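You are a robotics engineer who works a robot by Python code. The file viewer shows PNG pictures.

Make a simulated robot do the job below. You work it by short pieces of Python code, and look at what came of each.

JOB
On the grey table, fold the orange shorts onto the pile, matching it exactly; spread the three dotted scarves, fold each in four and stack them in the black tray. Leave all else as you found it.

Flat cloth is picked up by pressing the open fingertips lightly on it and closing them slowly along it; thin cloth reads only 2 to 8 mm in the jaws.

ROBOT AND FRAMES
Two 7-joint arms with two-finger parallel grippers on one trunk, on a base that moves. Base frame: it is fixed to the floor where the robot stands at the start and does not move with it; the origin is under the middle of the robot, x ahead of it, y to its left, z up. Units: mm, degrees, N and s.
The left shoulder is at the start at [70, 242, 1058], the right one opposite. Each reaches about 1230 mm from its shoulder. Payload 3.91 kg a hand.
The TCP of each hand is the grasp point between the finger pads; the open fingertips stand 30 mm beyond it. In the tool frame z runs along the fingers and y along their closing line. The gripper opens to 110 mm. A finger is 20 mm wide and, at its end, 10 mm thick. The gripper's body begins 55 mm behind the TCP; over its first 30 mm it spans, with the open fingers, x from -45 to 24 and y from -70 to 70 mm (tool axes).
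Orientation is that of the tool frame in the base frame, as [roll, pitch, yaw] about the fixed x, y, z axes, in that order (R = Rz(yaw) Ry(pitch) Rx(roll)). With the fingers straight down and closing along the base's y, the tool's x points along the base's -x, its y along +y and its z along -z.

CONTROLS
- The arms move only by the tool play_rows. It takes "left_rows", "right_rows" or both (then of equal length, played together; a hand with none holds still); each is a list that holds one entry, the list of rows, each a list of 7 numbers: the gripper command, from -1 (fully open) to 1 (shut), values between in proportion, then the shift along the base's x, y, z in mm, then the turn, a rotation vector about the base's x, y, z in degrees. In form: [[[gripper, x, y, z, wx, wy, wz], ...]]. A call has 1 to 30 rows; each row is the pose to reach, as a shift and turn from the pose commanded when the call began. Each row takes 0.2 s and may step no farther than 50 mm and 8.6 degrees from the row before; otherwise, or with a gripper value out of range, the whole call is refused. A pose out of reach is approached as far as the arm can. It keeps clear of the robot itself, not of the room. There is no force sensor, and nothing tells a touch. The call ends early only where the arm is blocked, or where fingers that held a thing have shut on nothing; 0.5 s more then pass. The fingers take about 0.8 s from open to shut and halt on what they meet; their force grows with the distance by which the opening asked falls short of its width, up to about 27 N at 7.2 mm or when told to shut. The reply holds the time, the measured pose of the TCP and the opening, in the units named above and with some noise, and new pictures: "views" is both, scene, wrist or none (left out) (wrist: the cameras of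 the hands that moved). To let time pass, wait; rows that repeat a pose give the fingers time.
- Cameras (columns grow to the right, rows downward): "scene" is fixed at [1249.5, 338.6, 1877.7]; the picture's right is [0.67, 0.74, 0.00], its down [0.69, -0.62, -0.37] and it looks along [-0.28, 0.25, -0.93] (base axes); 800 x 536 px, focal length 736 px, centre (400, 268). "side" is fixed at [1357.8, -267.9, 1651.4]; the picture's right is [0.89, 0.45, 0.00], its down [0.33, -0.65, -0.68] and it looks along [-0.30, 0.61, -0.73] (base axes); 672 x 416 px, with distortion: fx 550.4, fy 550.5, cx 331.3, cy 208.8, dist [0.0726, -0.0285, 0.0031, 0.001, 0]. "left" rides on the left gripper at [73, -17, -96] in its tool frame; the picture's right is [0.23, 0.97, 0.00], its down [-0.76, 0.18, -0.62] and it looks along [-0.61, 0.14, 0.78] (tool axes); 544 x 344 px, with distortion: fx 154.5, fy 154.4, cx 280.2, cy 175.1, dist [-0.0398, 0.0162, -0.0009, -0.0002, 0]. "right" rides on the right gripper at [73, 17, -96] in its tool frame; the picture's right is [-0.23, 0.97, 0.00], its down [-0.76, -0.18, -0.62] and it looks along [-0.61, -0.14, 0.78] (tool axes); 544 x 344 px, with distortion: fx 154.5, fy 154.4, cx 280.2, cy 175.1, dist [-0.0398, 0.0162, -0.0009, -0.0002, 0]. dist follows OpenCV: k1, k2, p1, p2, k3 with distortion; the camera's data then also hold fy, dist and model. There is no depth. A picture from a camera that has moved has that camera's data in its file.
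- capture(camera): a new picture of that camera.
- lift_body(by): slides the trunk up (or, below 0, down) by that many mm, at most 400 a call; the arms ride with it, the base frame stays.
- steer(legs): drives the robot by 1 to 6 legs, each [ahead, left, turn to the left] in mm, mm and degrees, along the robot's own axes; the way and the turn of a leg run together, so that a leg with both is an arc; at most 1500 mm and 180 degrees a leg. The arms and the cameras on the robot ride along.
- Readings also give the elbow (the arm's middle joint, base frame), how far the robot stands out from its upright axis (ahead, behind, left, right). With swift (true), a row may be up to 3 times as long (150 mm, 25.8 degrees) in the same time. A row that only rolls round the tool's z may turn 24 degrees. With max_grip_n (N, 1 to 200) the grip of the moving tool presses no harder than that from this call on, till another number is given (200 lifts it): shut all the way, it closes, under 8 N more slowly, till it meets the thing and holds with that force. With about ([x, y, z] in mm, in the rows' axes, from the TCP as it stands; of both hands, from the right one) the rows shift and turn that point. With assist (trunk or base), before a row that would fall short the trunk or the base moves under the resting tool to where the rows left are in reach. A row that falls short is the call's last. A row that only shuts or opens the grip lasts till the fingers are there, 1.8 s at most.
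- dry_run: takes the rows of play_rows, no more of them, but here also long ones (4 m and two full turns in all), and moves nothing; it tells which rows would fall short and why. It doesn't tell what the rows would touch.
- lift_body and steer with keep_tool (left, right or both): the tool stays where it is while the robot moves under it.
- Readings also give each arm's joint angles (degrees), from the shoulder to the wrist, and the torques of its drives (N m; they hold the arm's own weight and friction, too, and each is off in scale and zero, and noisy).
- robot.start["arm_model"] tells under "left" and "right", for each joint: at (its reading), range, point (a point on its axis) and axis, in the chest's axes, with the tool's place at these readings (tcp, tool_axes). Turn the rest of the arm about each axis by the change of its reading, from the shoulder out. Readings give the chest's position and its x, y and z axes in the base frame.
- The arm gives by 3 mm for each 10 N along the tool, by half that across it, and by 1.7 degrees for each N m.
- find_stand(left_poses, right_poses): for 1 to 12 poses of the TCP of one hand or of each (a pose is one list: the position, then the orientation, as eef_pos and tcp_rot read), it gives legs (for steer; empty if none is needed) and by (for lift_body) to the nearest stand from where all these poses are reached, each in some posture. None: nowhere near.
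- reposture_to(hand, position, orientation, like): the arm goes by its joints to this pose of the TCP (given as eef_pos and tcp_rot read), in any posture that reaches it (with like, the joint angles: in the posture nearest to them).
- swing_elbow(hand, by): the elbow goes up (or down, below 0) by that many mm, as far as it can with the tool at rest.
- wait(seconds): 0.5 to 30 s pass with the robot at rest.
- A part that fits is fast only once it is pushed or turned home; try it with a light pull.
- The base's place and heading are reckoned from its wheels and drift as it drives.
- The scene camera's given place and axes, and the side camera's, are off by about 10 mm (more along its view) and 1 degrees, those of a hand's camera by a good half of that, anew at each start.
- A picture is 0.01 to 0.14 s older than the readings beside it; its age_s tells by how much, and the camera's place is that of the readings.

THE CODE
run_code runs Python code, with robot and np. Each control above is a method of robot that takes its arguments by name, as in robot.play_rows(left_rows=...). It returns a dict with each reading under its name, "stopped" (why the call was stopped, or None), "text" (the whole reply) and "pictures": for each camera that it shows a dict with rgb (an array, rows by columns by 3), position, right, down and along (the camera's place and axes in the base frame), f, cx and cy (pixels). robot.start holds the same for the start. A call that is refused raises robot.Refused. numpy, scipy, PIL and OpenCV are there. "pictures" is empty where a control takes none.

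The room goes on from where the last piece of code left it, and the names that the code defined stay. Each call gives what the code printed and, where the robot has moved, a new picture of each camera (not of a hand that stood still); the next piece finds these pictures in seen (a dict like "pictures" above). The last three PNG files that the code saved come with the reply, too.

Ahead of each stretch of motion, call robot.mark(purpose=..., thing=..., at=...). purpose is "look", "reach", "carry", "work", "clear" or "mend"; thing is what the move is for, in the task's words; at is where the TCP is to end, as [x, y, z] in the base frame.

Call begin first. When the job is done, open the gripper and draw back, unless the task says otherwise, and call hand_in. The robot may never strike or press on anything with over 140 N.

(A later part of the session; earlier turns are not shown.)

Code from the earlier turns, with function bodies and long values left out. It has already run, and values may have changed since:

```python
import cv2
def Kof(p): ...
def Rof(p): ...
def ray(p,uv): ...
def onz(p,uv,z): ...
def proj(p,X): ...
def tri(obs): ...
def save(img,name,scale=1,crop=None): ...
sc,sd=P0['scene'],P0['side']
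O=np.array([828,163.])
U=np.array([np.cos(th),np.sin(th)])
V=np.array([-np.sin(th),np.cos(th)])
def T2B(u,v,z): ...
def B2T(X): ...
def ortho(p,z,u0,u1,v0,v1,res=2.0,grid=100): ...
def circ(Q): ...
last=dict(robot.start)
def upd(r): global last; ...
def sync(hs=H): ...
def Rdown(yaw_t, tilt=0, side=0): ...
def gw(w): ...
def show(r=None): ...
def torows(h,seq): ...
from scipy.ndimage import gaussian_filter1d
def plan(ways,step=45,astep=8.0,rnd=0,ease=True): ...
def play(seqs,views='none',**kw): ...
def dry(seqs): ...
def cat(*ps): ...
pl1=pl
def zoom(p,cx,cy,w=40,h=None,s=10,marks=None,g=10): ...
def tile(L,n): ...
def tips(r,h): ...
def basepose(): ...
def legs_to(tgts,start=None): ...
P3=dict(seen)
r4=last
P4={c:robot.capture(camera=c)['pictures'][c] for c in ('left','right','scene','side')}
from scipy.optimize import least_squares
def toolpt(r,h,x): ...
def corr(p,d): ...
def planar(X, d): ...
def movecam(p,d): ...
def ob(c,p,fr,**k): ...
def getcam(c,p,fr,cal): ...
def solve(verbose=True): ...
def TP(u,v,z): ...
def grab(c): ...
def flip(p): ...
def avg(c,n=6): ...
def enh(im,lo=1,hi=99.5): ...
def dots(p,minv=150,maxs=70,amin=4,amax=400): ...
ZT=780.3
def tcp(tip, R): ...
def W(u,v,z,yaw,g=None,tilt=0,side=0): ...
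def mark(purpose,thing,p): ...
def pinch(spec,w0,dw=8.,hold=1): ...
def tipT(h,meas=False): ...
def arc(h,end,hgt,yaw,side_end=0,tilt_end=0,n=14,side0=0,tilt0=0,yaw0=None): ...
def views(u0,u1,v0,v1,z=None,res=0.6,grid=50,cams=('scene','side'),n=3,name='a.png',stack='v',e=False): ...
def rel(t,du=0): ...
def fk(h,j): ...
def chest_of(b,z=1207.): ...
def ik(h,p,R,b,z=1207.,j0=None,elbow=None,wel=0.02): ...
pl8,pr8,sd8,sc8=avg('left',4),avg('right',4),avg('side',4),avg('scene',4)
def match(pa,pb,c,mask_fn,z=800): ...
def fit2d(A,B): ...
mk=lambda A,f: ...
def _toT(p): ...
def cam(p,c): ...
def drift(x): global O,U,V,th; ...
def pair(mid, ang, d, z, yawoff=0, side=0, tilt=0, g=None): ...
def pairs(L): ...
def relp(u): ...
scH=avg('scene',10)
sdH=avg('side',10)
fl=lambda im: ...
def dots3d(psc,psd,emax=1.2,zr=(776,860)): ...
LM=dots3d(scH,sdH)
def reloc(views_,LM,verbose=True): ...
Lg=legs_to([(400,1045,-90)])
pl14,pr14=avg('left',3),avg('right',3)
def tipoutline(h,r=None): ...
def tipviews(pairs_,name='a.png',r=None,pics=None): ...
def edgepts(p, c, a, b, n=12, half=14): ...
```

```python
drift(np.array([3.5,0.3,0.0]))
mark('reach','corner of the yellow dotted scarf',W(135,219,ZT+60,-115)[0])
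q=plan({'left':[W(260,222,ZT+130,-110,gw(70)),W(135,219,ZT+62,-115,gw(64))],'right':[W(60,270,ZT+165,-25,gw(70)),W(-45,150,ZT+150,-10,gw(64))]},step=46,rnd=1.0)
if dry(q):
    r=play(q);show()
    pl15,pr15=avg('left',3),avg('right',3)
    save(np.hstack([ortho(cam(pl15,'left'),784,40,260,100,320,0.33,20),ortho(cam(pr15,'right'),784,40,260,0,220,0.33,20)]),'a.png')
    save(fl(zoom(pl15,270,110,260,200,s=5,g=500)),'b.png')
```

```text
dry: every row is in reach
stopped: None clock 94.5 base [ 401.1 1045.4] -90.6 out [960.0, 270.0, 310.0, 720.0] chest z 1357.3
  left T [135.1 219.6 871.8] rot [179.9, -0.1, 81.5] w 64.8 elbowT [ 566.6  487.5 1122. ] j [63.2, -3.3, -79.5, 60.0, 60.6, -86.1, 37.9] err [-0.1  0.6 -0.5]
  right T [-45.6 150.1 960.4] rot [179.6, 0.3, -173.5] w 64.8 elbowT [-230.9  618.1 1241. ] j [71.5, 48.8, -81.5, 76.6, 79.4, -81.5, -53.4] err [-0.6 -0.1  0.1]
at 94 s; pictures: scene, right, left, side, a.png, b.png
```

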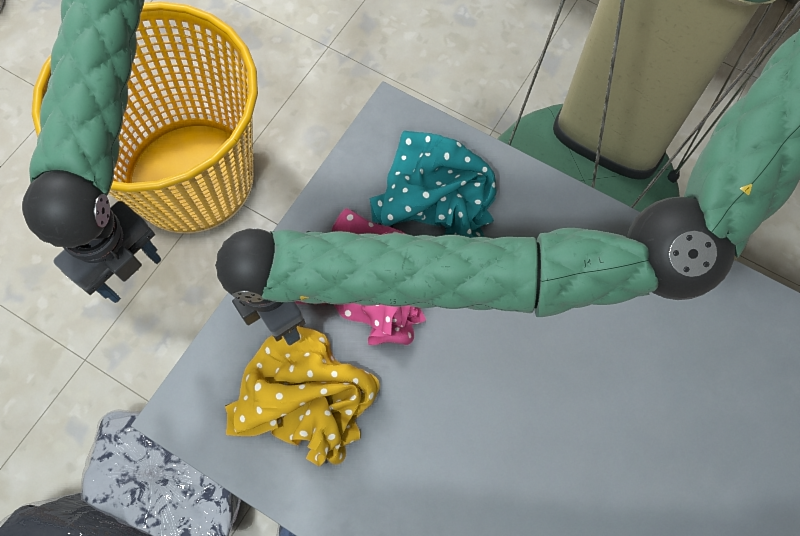

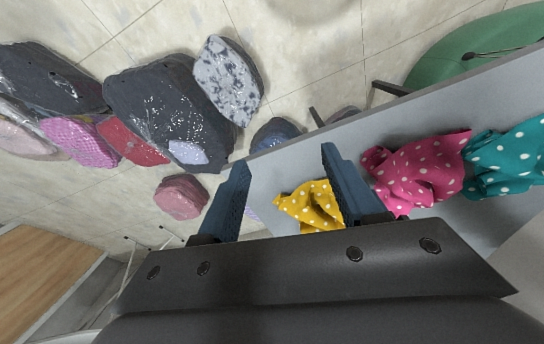

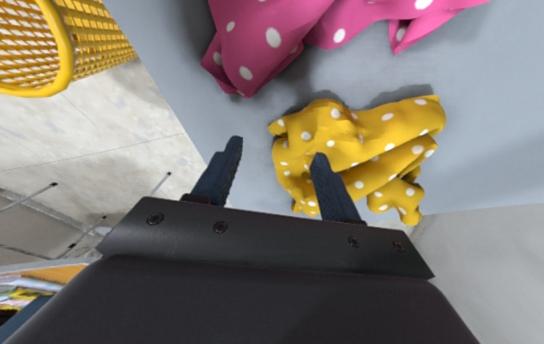

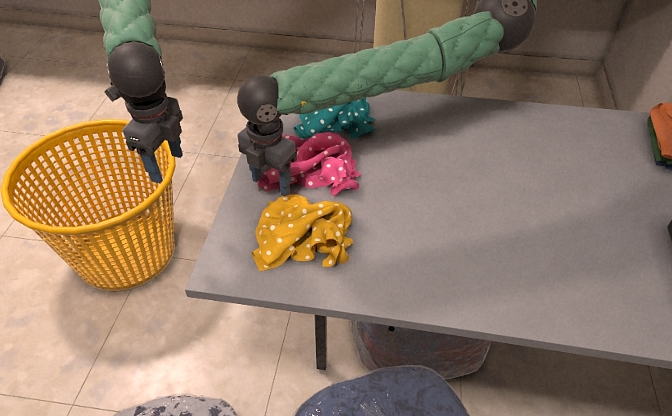

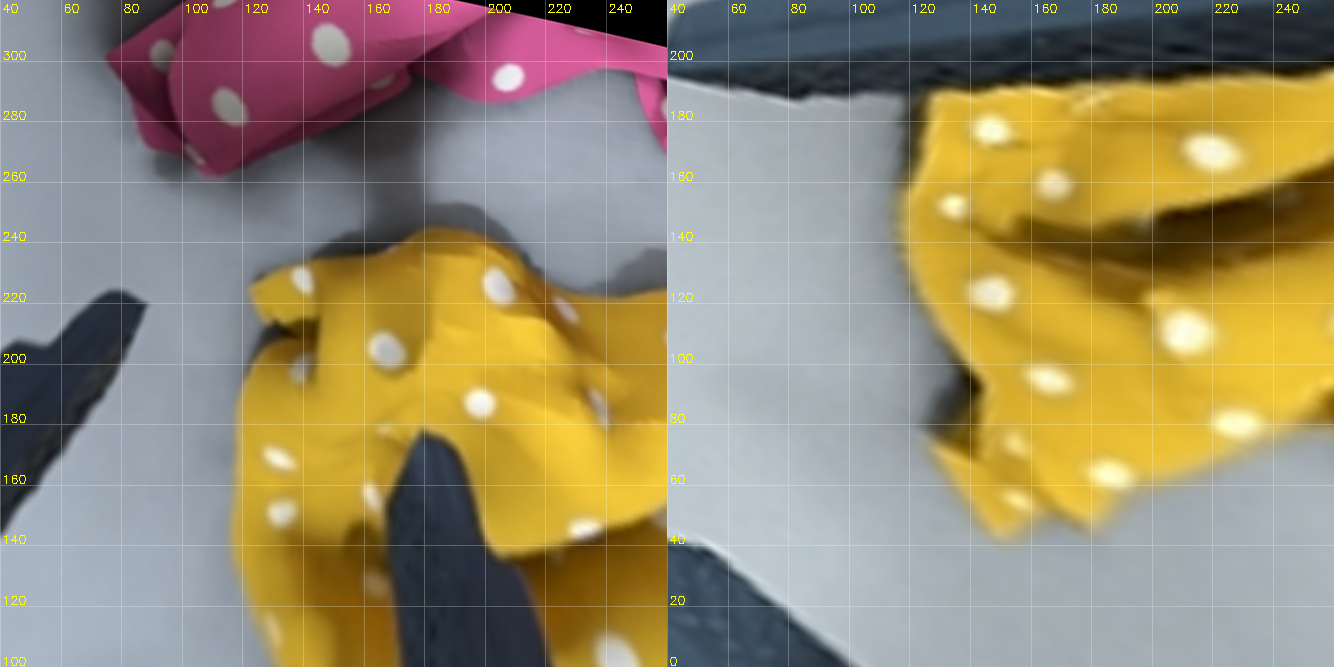

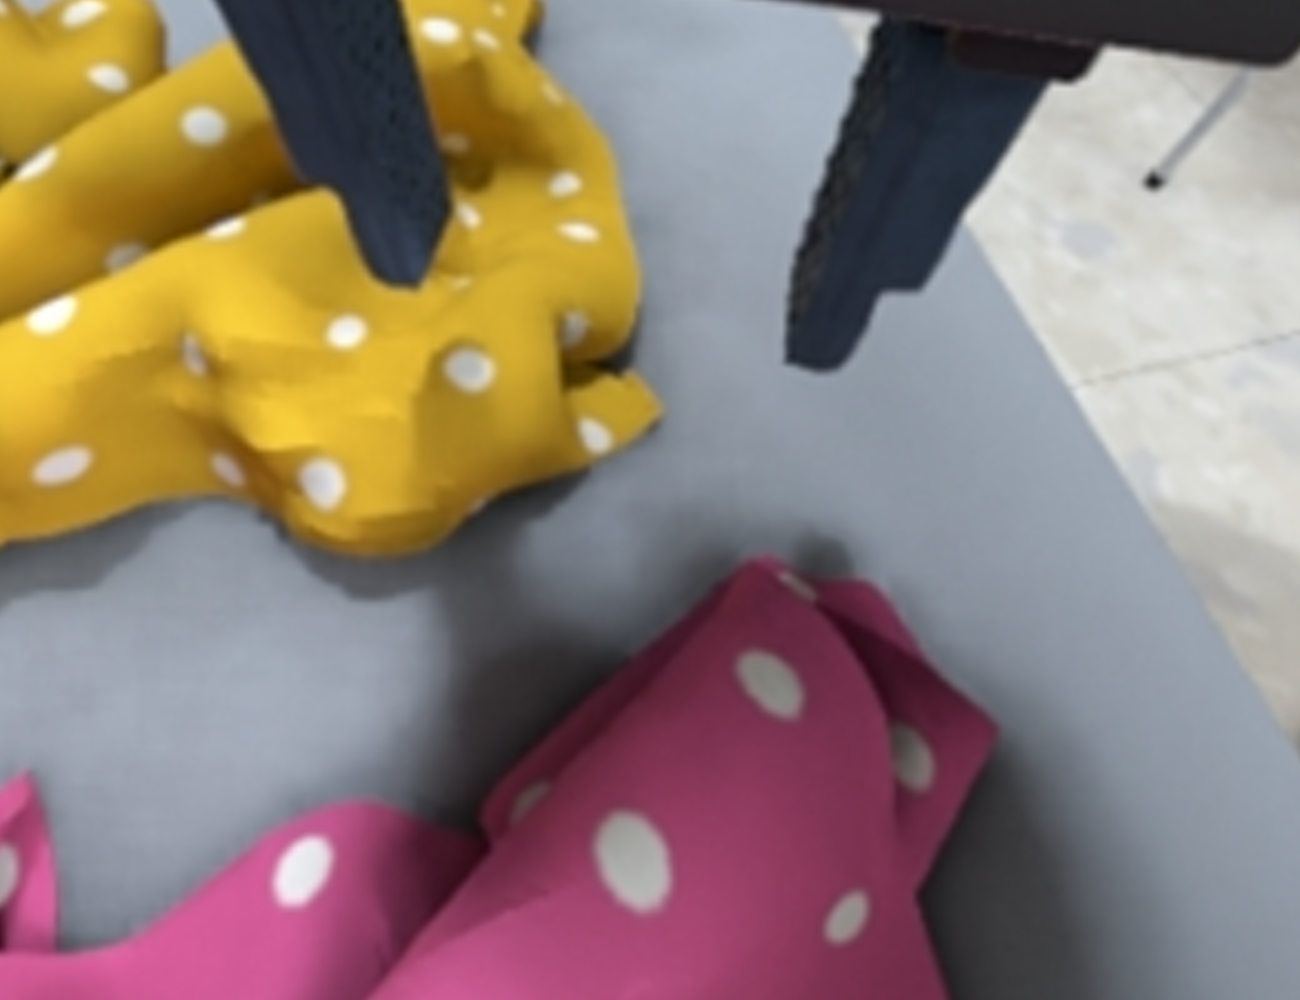

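```python
def dirv(a): return np.array([np.cos(np.radians(a)),np.sin(np.radians(a))])
tipc=np.array([123,225.]);dg=-22;w0=50
ctr=tipc+dirv(dg)*(34-w0/2)
mark('reach','corner of the yellow dotted scarf',W(*ctr,ZT,dg-90)[0])
q=plan({'left':[W(*(ctr-dirv(dg)*5),ZT+22,dg-90,gw(w0)),W(*ctr,ZT+7,dg-90),W(*ctr,ZT-1,dg-90)]},step=[22,10,4])
r=play(q);show()
save(fl(zoom(avg('left',2),280,140,130,110,s=7,g=500)),'b.png')
```

```text
stopped: None clock 96.3 base [ 401.1 1045.3] -90.6 out [960.0, 270.0, 310.0, 720.0] chest z 1357.5
  left T [130.5 221.5 811.7] rot [179.5, 0.2, 84.5] w 49.8 elbowT [ 545.7  505.1 1097. ] j [60.1, -5.6, -80.1, 54.2, 57.7, -82.1, 38.6] err [-0.8 -0.3  2.4]
  right T [-45.6 150.2 960.3] rot [179.7, 0.2, -173.6] w 64.8 elbowT [-229.9  617.9 1241. ] j [71.4, 48.7, -81.6, 76.5, 79.3, -81.4, -53.3] err [-0.7  0.   0. ]
at 96 s; pictures: scene, left, side, b.png
```

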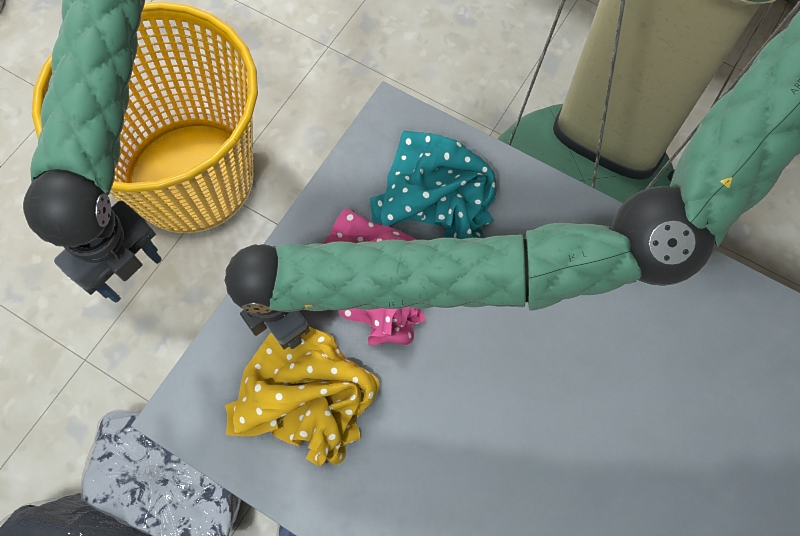

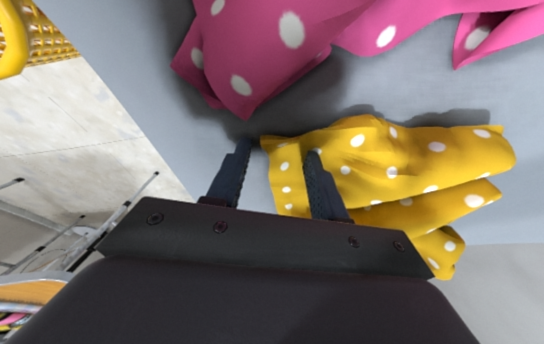

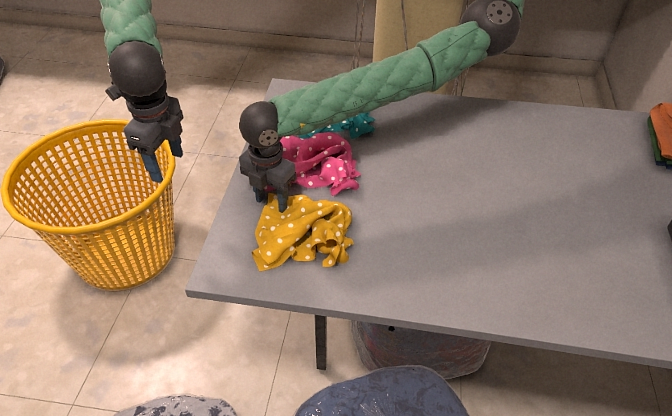

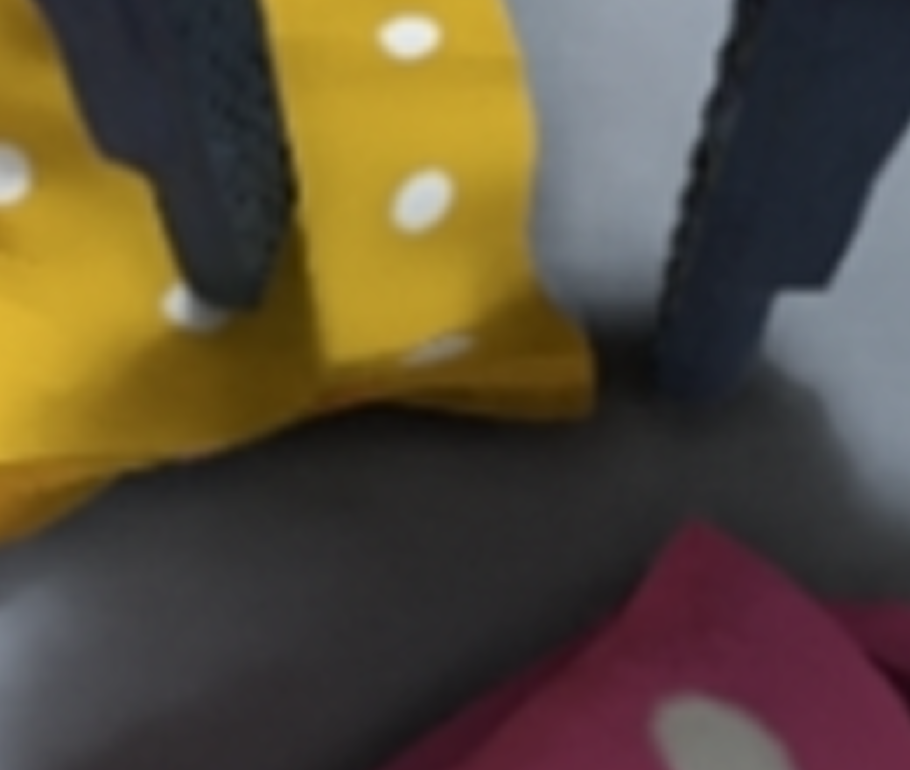

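```python
r=play(pinch({'left':dirv(dg)},w0,hold=1));show()
a=tipT('left')
mark('work','yellow dotted scarf (spread)',W(230,235,ZT+230,-130)[0])
q=plan({'left':[W(a[0],a[1]+2,ZT+35,dg-90),W(175,232,ZT+140,-120),W(225,235,ZT+230,-130)]},step=[14,28,30],rnd=0.7)
if last['left_grip_width']>1 and dry(q):
    r=play(q);show()
    save(np.hstack([zoom(avg('scene',3),300,360,260,280,s=3,g=50),zoom(avg('side',3),300,190,170,210,s=4,g=50)]),'a.png')
```

```text
stopped: None clock 97.8 base [ 401.1 1045.3] -90.6 out [960.0, 270.0, 310.0, 720.0] chest z 1357.4
  left T [150.  214.1 811.9] rot [179.8, 0.0, 84.4] w 5.4 elbowT [ 562.9  500.  1099. ] j [60.5, -3.7, -80.6, 55.4, 58.9, -81.8, 37.9] err [-1.8  0.2  2.6]
  right T [-45.7 150.1 960.1] rot [179.7, 0.2, -173.6] w 64.8 elbowT [-229.9  617.9 1241. ] j [71.4, 48.7, -81.6, 76.5, 79.3, -81.4, -53.4] err [-0.7 -0.1 -0.2]
dry: every row is in reach
stopped: None clock 100.5 base [ 401.1 1045.3] -90.6 out [960.0, 270.0, 370.0, 720.0] chest z 1357.2
  left T [ 223.9  235.1 1040.9] rot [-179.9, 0.0, 66.3] w 2.0 elbowT [ 680.6  457.2 1187. ] j [70.6, 8.8, -75.5, 81.0, 68.7, -97.3, 29.2] err [-1.1 -0.2  0.6]
  right T [-45.9 150.  960. ] rot [179.7, 0.2, -173.6] w 64.8 elbowT [-230.6  619.1 1241. ] j [71.4, 48.8, -81.5, 76.6, 79.4, -81.4, -53.4] err [-0.9 -0.3 -0.3]
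at 101 s; pictures: scene, left, side, a.png
```

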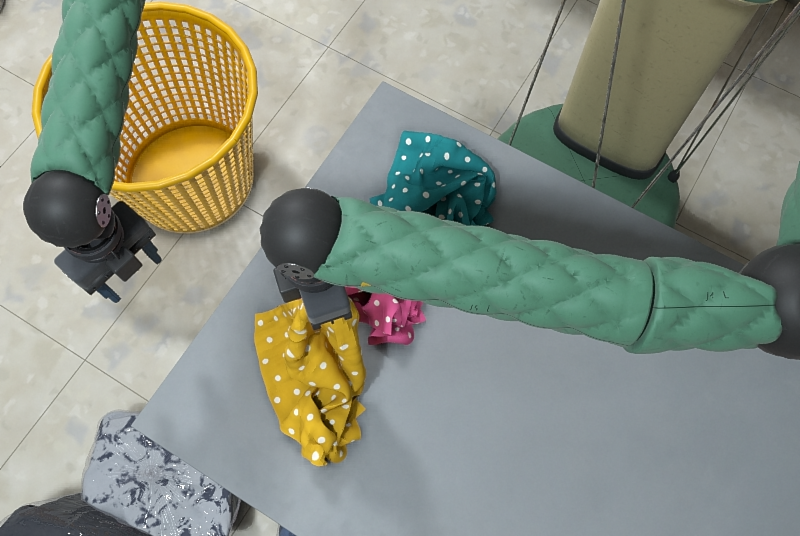

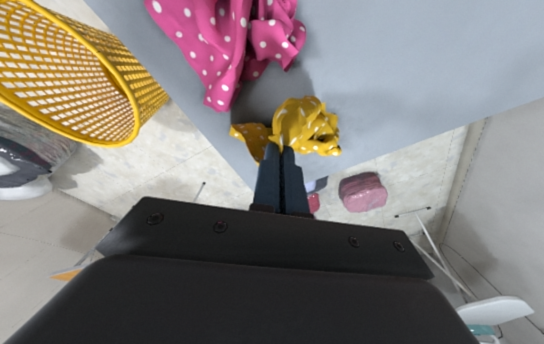

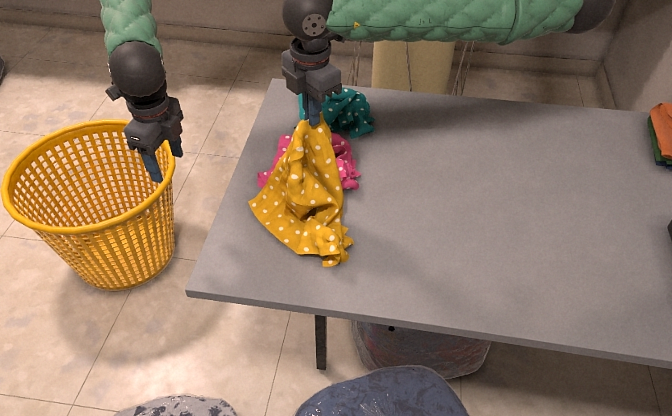

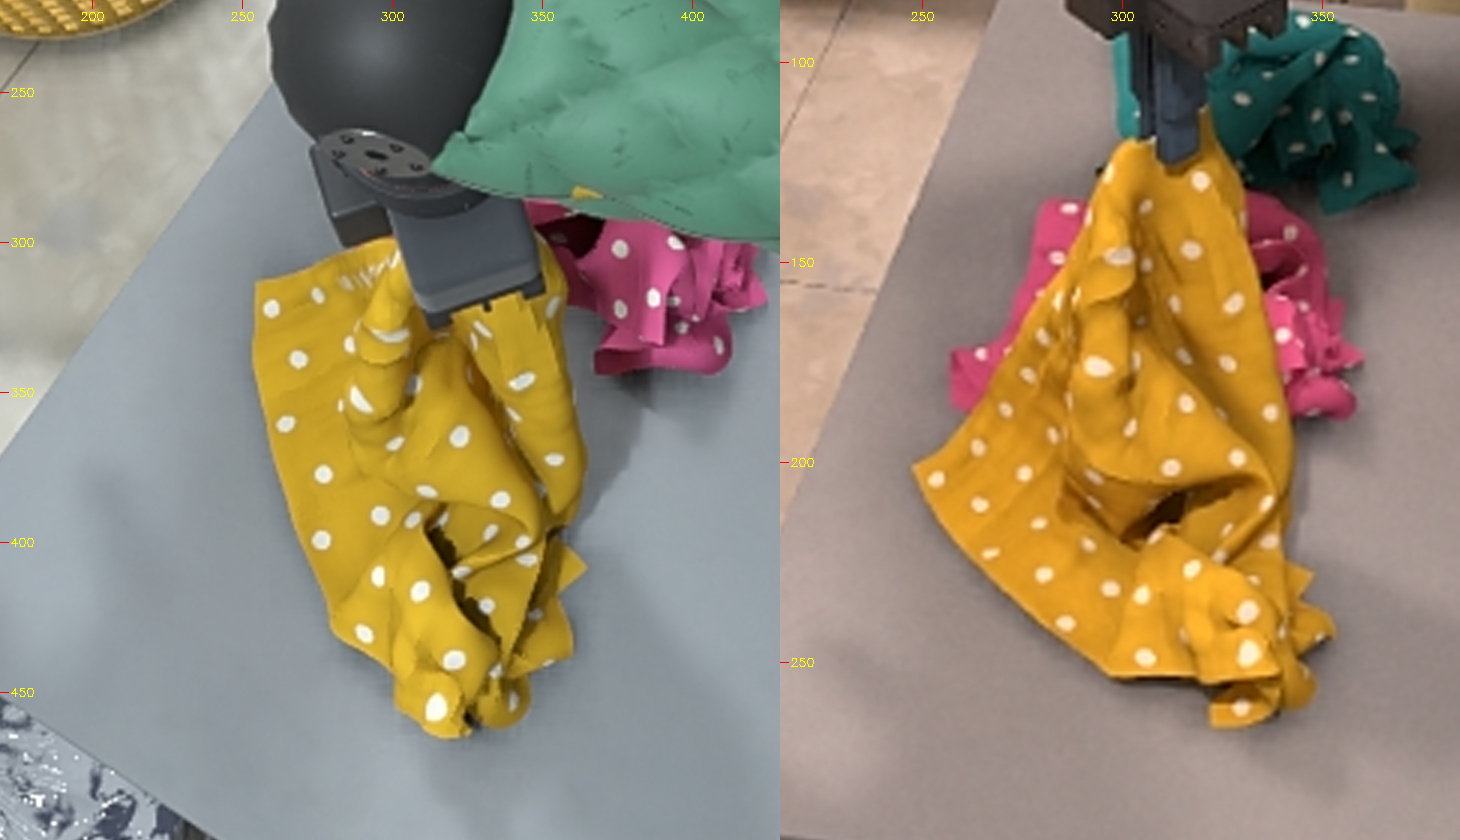

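```python
def tri2(a,b):
    Y,e=tri([(cam(sc,'scene'),a),(cam(sd,'side'),b)]);return B2T(Y),round(e[0],1)
print(tri2((254.5,313),(247.5,201)),tri2((259.6,322),(253.3,204)),tri2((275,317.5),(263.8,196.5)),tri2((268.5,339),(264,210.5)),tri2((264.3,360.5),(267,222.7)),tri2((276.3,399.3),(285.7,240)))
print(tipT('left',True))
p1,p2=avg('right',3),avg('left',3)
save(np.hstack([fl(zoom(p1,330,170,200,160,s=4,g=500)),fl(zoom(p2,285,130,130,128,s=5,g=500))]),'a.png')
```

```text
(array([ 77.7, 219.3, 785.5]), np.float64(0.6)) (array([ 93.3, 211. , 787.1]), np.float64(0.3)) (array([113.3, 227.7, 797. ]), np.float64(0.5)) (array([121.2, 195.3, 787.8]), np.float64(0.2)) (array([134.8, 164. , 785.8]), np.float64(0.5)) (array([184.2, 123.9, 785.6]), np.float64(0.2))
[ 223.9  235.1 1010.9]
at 101 s; pictures: a.png
```

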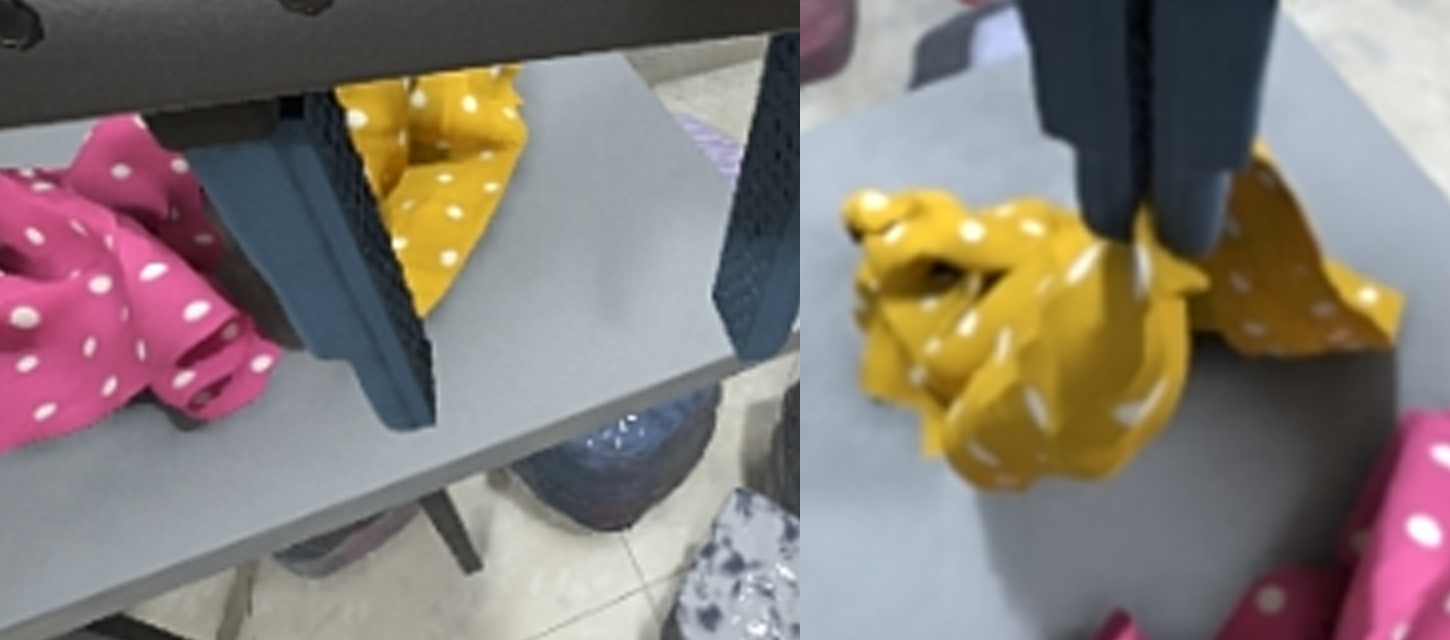

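```python
def corner_grasp(h,tipc,dg,yaw,depth=36,w0=52,pre=None,z=-1.0):
    tipc=np.array(tipc,float);ctr=tipc+dirv(dg)*(depth-w0/2)
    L=(pre or [])+[W(*(ctr-dirv(dg)*6),ZT+40,yaw,gw(w0)),W(*ctr,ZT+8,yaw,gw(w0)),W(*ctr,ZT+z,yaw)]
    return L,ctr
L,ctr=corner_grasp('right',(78,219),-28,-118,pre=[W(45,205,ZT+95,-100,gw(55))])
mark('reach','second corner of the yellow dotted scarf',L[-1][0])
q=plan({'right':L},step=[40,35,16,5],rnd=0.5)
if dry(q):
    r=play(q);show()
    save(fl(zoom(avg('right',2),285,140,150,120,s=6,g=500)),'b.png')
```

```text
dry: every row is in reach
stopped: None clock 105.4 base [ 401.1 1045.3] -90.6 out [900.0, 270.0, 370.0, 680.0] chest z 1358.0
  left T [ 224.3  235.2 1040.5] rot [-179.9, 0.0, 66.4] w 2.0 elbowT [ 680.4  456.2 1188. ] j [70.5, 8.7, -75.5, 80.8, 68.6, -97.1, 29.2] err [-0.8  0.   0.2]
  right T [ 86.4 214.6 811.3] rot [179.4, 0.1, 78.4] w 52.8 elbowT [-189.5  620.6 1146. ] j [58.7, 42.9, -79.7, 82.6, 68.4, -75.0, 67.3] err [-0.5  0.1  2. ]
at 105 s; pictures: scene, right, side, b.png
```

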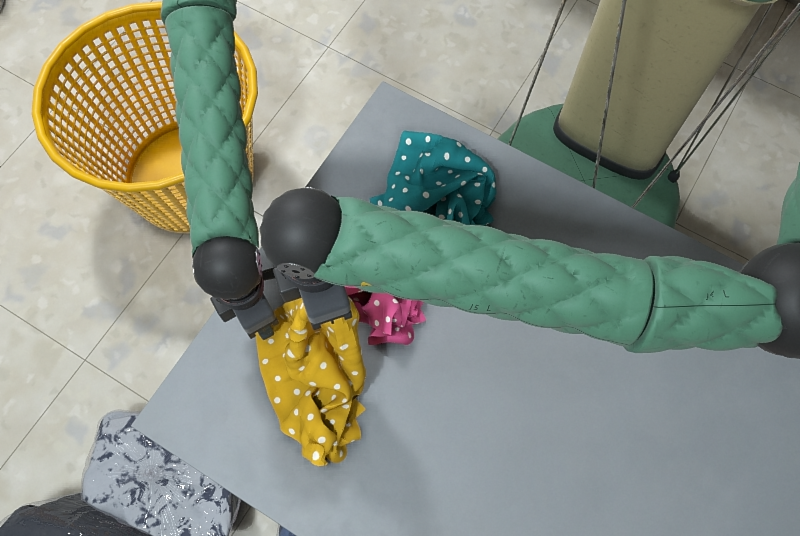

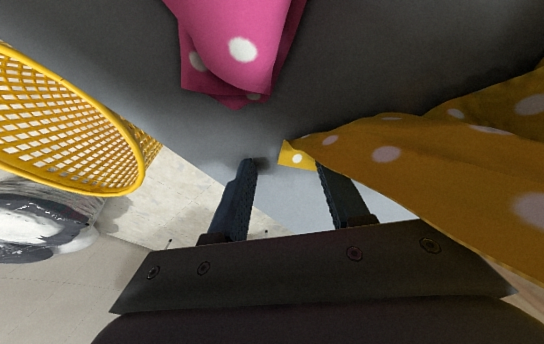

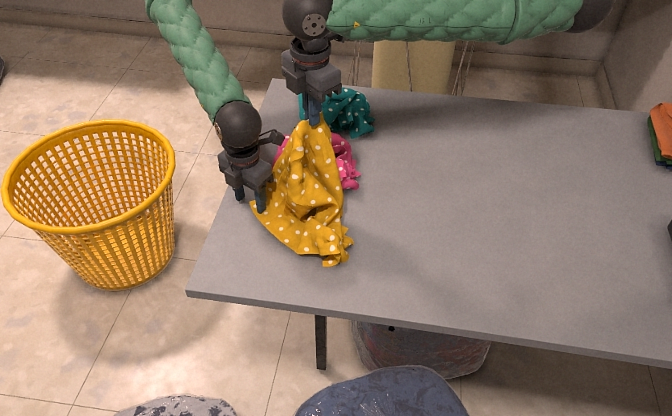

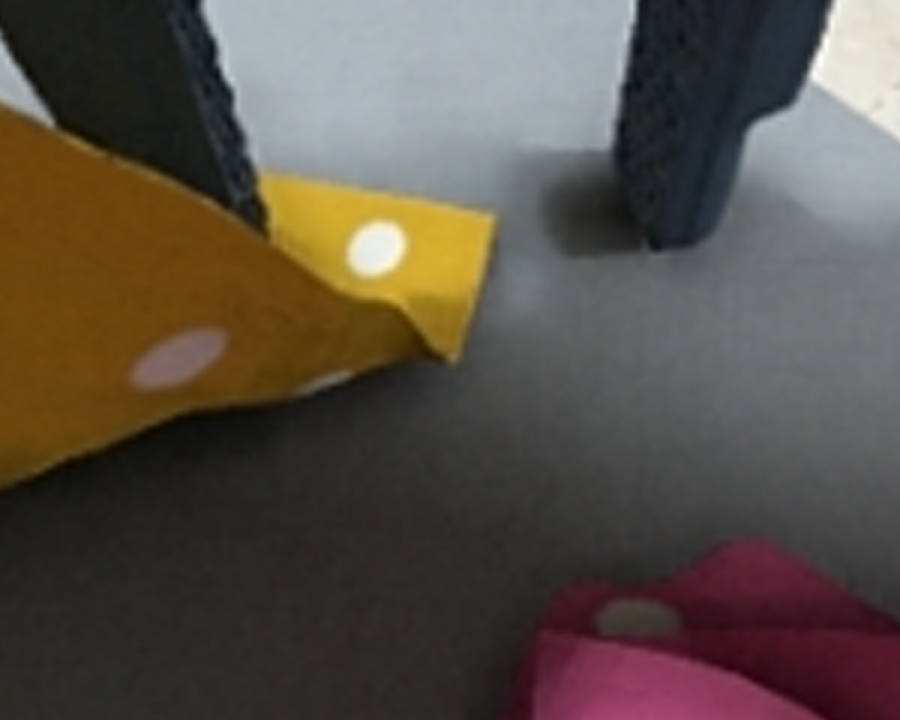

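```python
r=play(pinch({'right':dirv(-28)},52,hold=1));show()
a,b=tipT('left'),tipT('right')
wl=[W(a[0]+12,a[1]-3,a[2]+18,-133),W(340,215,ZT+330,-155),W(540,215,ZT+400,-190),W(725,230,ZT+400,-215)]
wr=[W(b[0],b[1],ZT+45,-118),W(135,205,ZT+220,-122),W(295,212,ZT+385,-130),W(475,230,ZT+400,-135)]
mark('work','yellow dotted scarf (spread)',wr[-1][0])
q=plan({'left':wl,'right':wr},step=[18,38,42,42],rnd=1.0);print(len(q['left']))
if last['right_grip_width']>0.8 and dry(q):
    r=play(q);show()
    save(np.hstack([zoom(avg('scene',3),600,370,330,330,s=2.4,g=50),zoom(avg('side',3),520,130,264,264,s=3,g=50)]),'a.png')
```

```text
stopped: None clock 106.8 base [ 401.1 1045.3] -90.6 out [910.0, 270.0, 370.0, 660.0] chest z 1357.9
  left T [ 224.8  235.  1040.4] rot [-179.9, 0.0, 66.4] w 2.0 elbowT [ 680.4  456.2 1188. ] j [70.5, 8.7, -75.5, 80.7, 68.6, -97.2, 29.1] err [-0.2 -0.1  0.1]
  right T [106.8 203.4 811.6] rot [179.9, 0.2, 78.3] w 2.0 elbowT [-172.6  607.3 1142. ] j [59.2, 40.6, -79.7, 81.0, 67.8, -75.9, 68.0] err [-0.3 -0.2  2.3]
19
dry: every row is in reach
stopped: None clock 112.0 base [ 401.2 1045.4] -90.6 out [870.0, 270.0, 750.0, 450.0] chest z 1357.7
  left T [ 725.4  230.8 1210. ] rot [-179.8, 0.1, -18.6] w 2.0 elbowT [1045.9  611.7 1301. ] j [78.6, 52.6, -68.8, 99.4, 84.6, -102.8, -79.1] err [ 0.1  0.8 -0.3]
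  right T [ 476.3  230.4 1210.5] rot [179.9, 0.2, 61.7] w 2.0 elbowT [  27.3  453.9 1313. ] j [84.1, 16.8, -76.4, 88.4, 83.1, -101.3, 113.9] err [1.1 0.8 0.2]
at 113 s; pictures: scene, right, left, side, a.png
```

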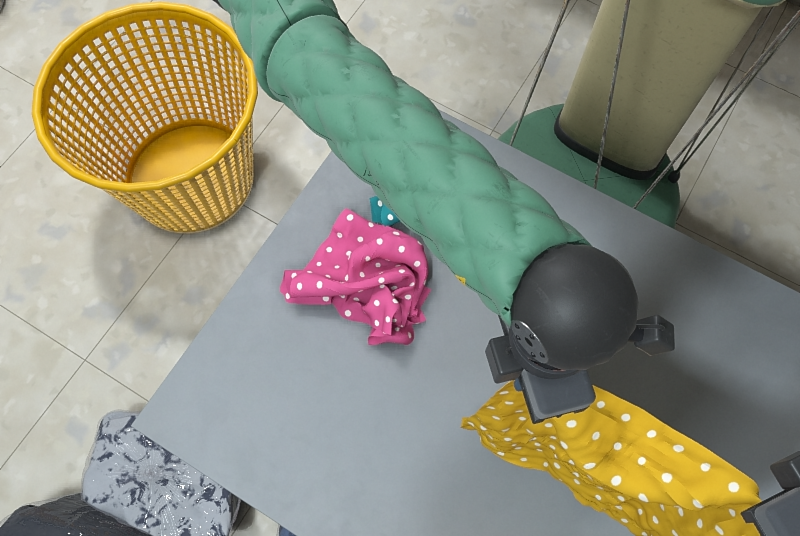

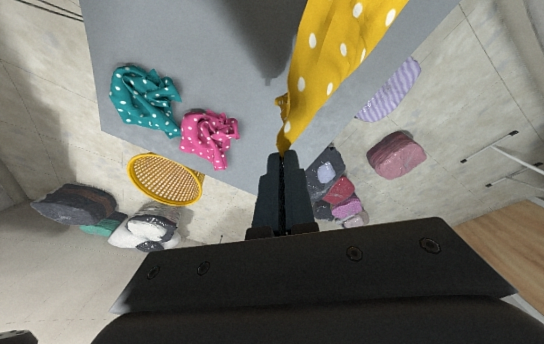

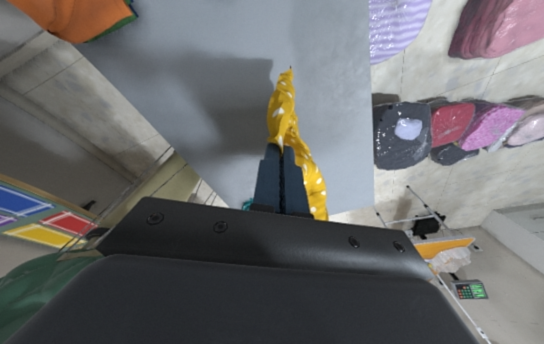

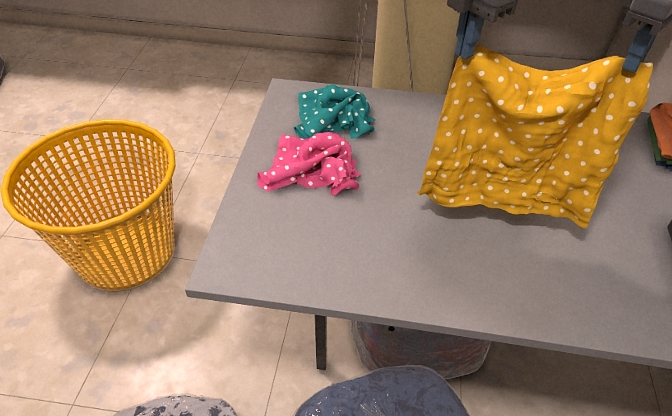

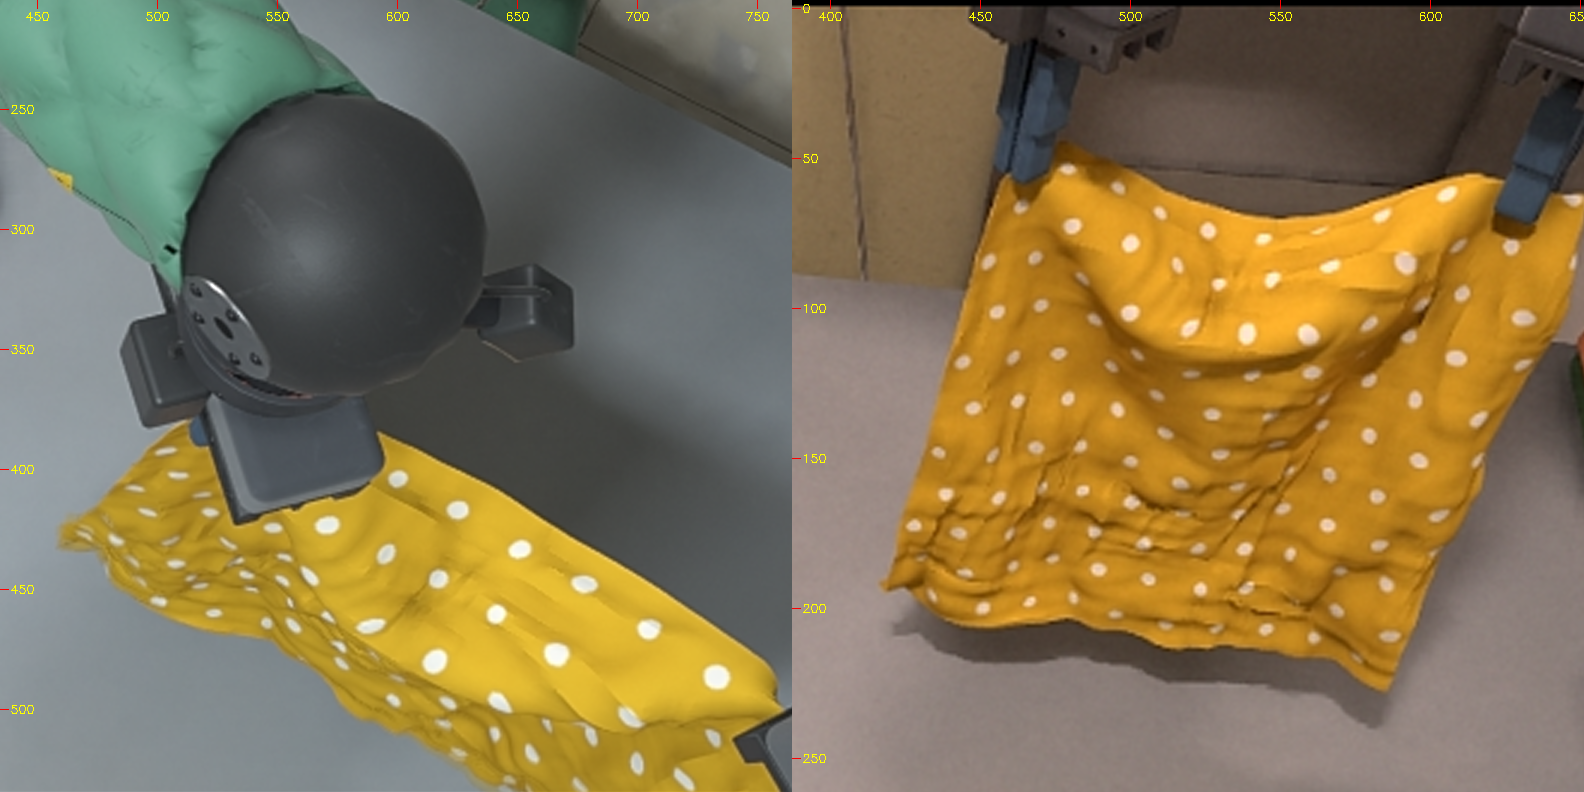

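```python
def onv(c,uv,v):
    r_=ray(c,uv);o=B2T(c['position']);d=np.c_[r_[:,:2]@U,r_[:,:2]@V,r_[:,2]]
    return o+d*((v-o[1])/d[:,1])[:,None]
cd=cam(sd,'side')
print(onv(cd,[(416,193),(585,227),(652,63),(475,45),(550,69),(615,55),(457,57)],230))
print(tri2((459,428),(416,193)))
```

```text
[[ 437.8  230.   857.9]
 [ 778.7  230.   815.8]
 [ 751.2  230.  1190.1]
 [ 489.4  230.  1198.6]
 [ 611.3  230.  1166.8]
 [ 695.7  230.  1199. ]
 [ 465.8  230.  1175.2]]
(array([440. , 212.1, 875.4]), np.float64(3.3))
at 113 s; pictures: none, as the robot has not moved
```

```python
def lay_flat(uc,d,path,yl,yr):
    return {'left':[W(uc+d/2,v,ZT+h,yl) for v,h in path],'right':[W(uc-d/2,v,ZT+h,yr) for v,h in path]}
path=[(240,365),(275,320),(420,185),(540,72),(590,26),(612,8),(616,4)]
ways=lay_flat(598,265,path,-222,-135)
mark('work','yellow dotted scarf (lay flat)',ways['right'][-1][0])
q=plan(ways,step=[25,30,36,36,28,16,6],rnd=0.5);print(len(q['left']))
if dry(q):
    r=play(q);show()
    views(350,900,200,700,z=ZT+2,res=0.75,stack='h')
```

```text
20
dry: every row is in reach
stopped: None clock 117.8 base [ 401.1 1045.3] -90.6 out [580.0, 270.0, 830.0, 500.0] chest z 1357.7
  left T [730.2 617.3 814.9] rot [-179.9, 0.3, -25.8] w 2.0 elbowT [1142.5  824.1 1206. ] j [41.2, 71.7, -86.2, 131.2, 48.6, -69.7, -64.4] err [-0.7  1.2  0.6]
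  right T [465.5 616.5 813.8] rot [179.9, 0.2, 61.6] w 2.0 elbowT [ -33.   571.6 1055. ] j [54.2, 23.7, -99.5, 120.2, 49.0, -87.3, 144.1] err [-0.2  0.4 -0.5]
at 118 s; pictures: scene, right, left, side, a.png
```

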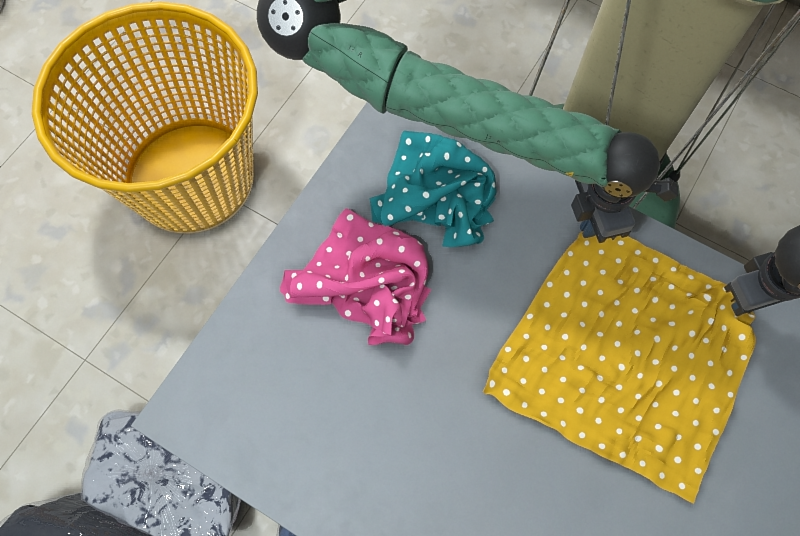

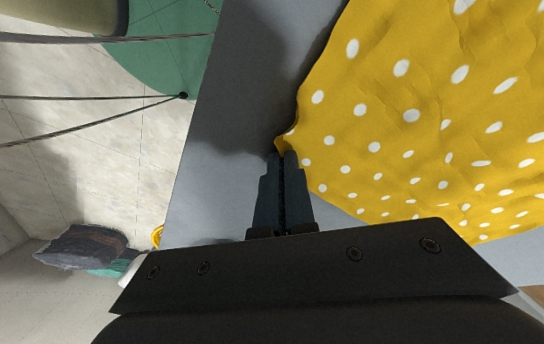

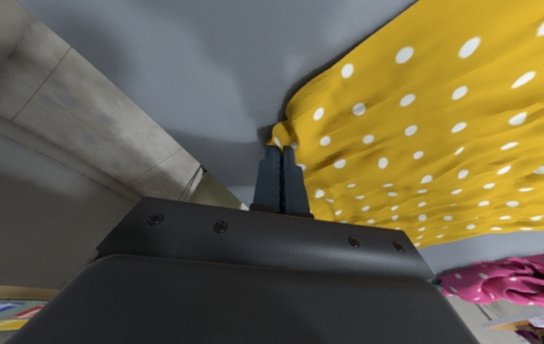

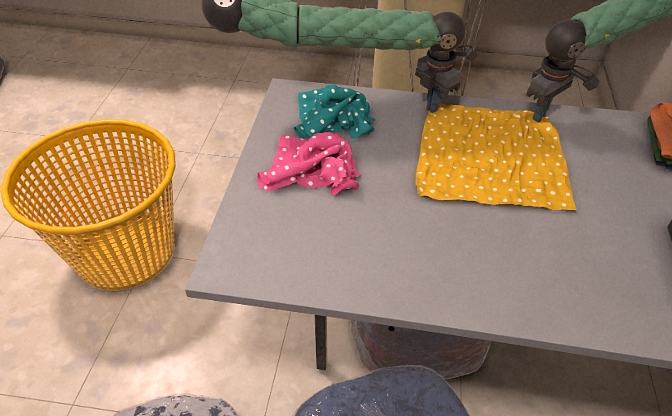

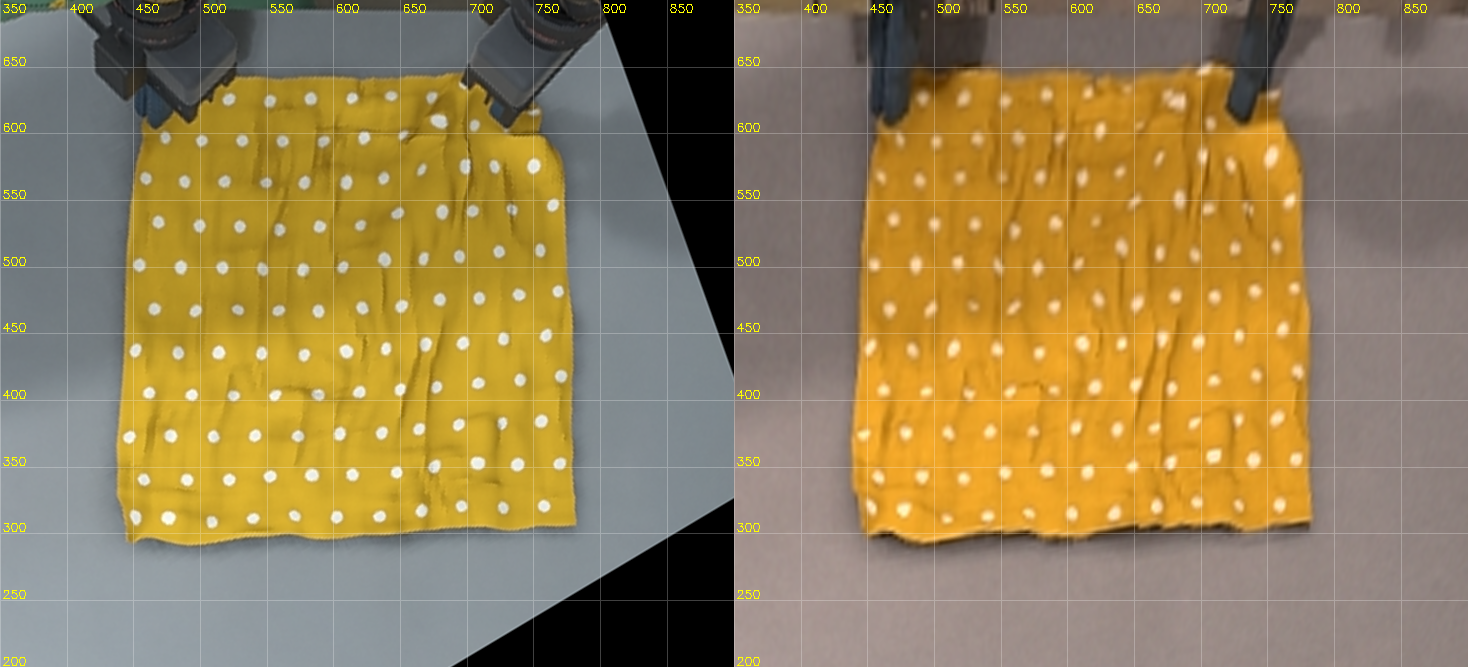

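```python
def release_corner(t,yaw,out,up=70,w=40):
    o=dirv(out);t=np.array(t,float)
    return [W(*(t[:2]+o*(w/2-2)),t[2],yaw,gw(w)),W(*(t[:2]+o*(w/2+2)),t[2]+25,yaw,gw(w+6))]
l1=np.array([746,622,ZT+4]);r1_=np.array([461,617,ZT+4])
wl=[W(*l1,-222)]+release_corner(l1,-222,48)+[W(790,640,ZT+110,-205,gw(52))]
wr=[W(*r1_,-135)]+release_corner(r1_,-135,135)+[W(415,635,ZT+110,-120,gw(52))]
mark('clear','yellow dotted scarf (spread)',wr[-1][0])
q=plan({'left':wl,'right':wr},step=[6,5,14,35],ease=False)
if dry(q):
    r=play(q);show()
    views(350,900,200,700,z=ZT+2,res=0.75,stack='h')
```

```text
dry: every row is in reach
stopped: None clock 120.7 base [ 401.1 1045.3] -90.6 out [600.0, 270.0, 870.0, 550.0] chest z 1357.6
  left T [790.2 640.9 920.6] rot [-179.8, 0.2, -8.4] w 53.0 elbowT [1177.1  899.4 1303. ] j [44.1, 85.1, -81.0, 139.8, 57.9, -70.2, -53.5] err [-0.1  0.9  0.3]
  right T [415.2 635.1 920.2] rot [179.9, 0.2, 76.2] w 53.0 elbowT [ -80.   549.9 1125. ] j [62.3, 29.1, -98.4, 132.8, 56.8, -90.9, 134.4] err [ 0.1  0.1 -0.1]
at 121 s; pictures: scene, right, left, side, a.png
```

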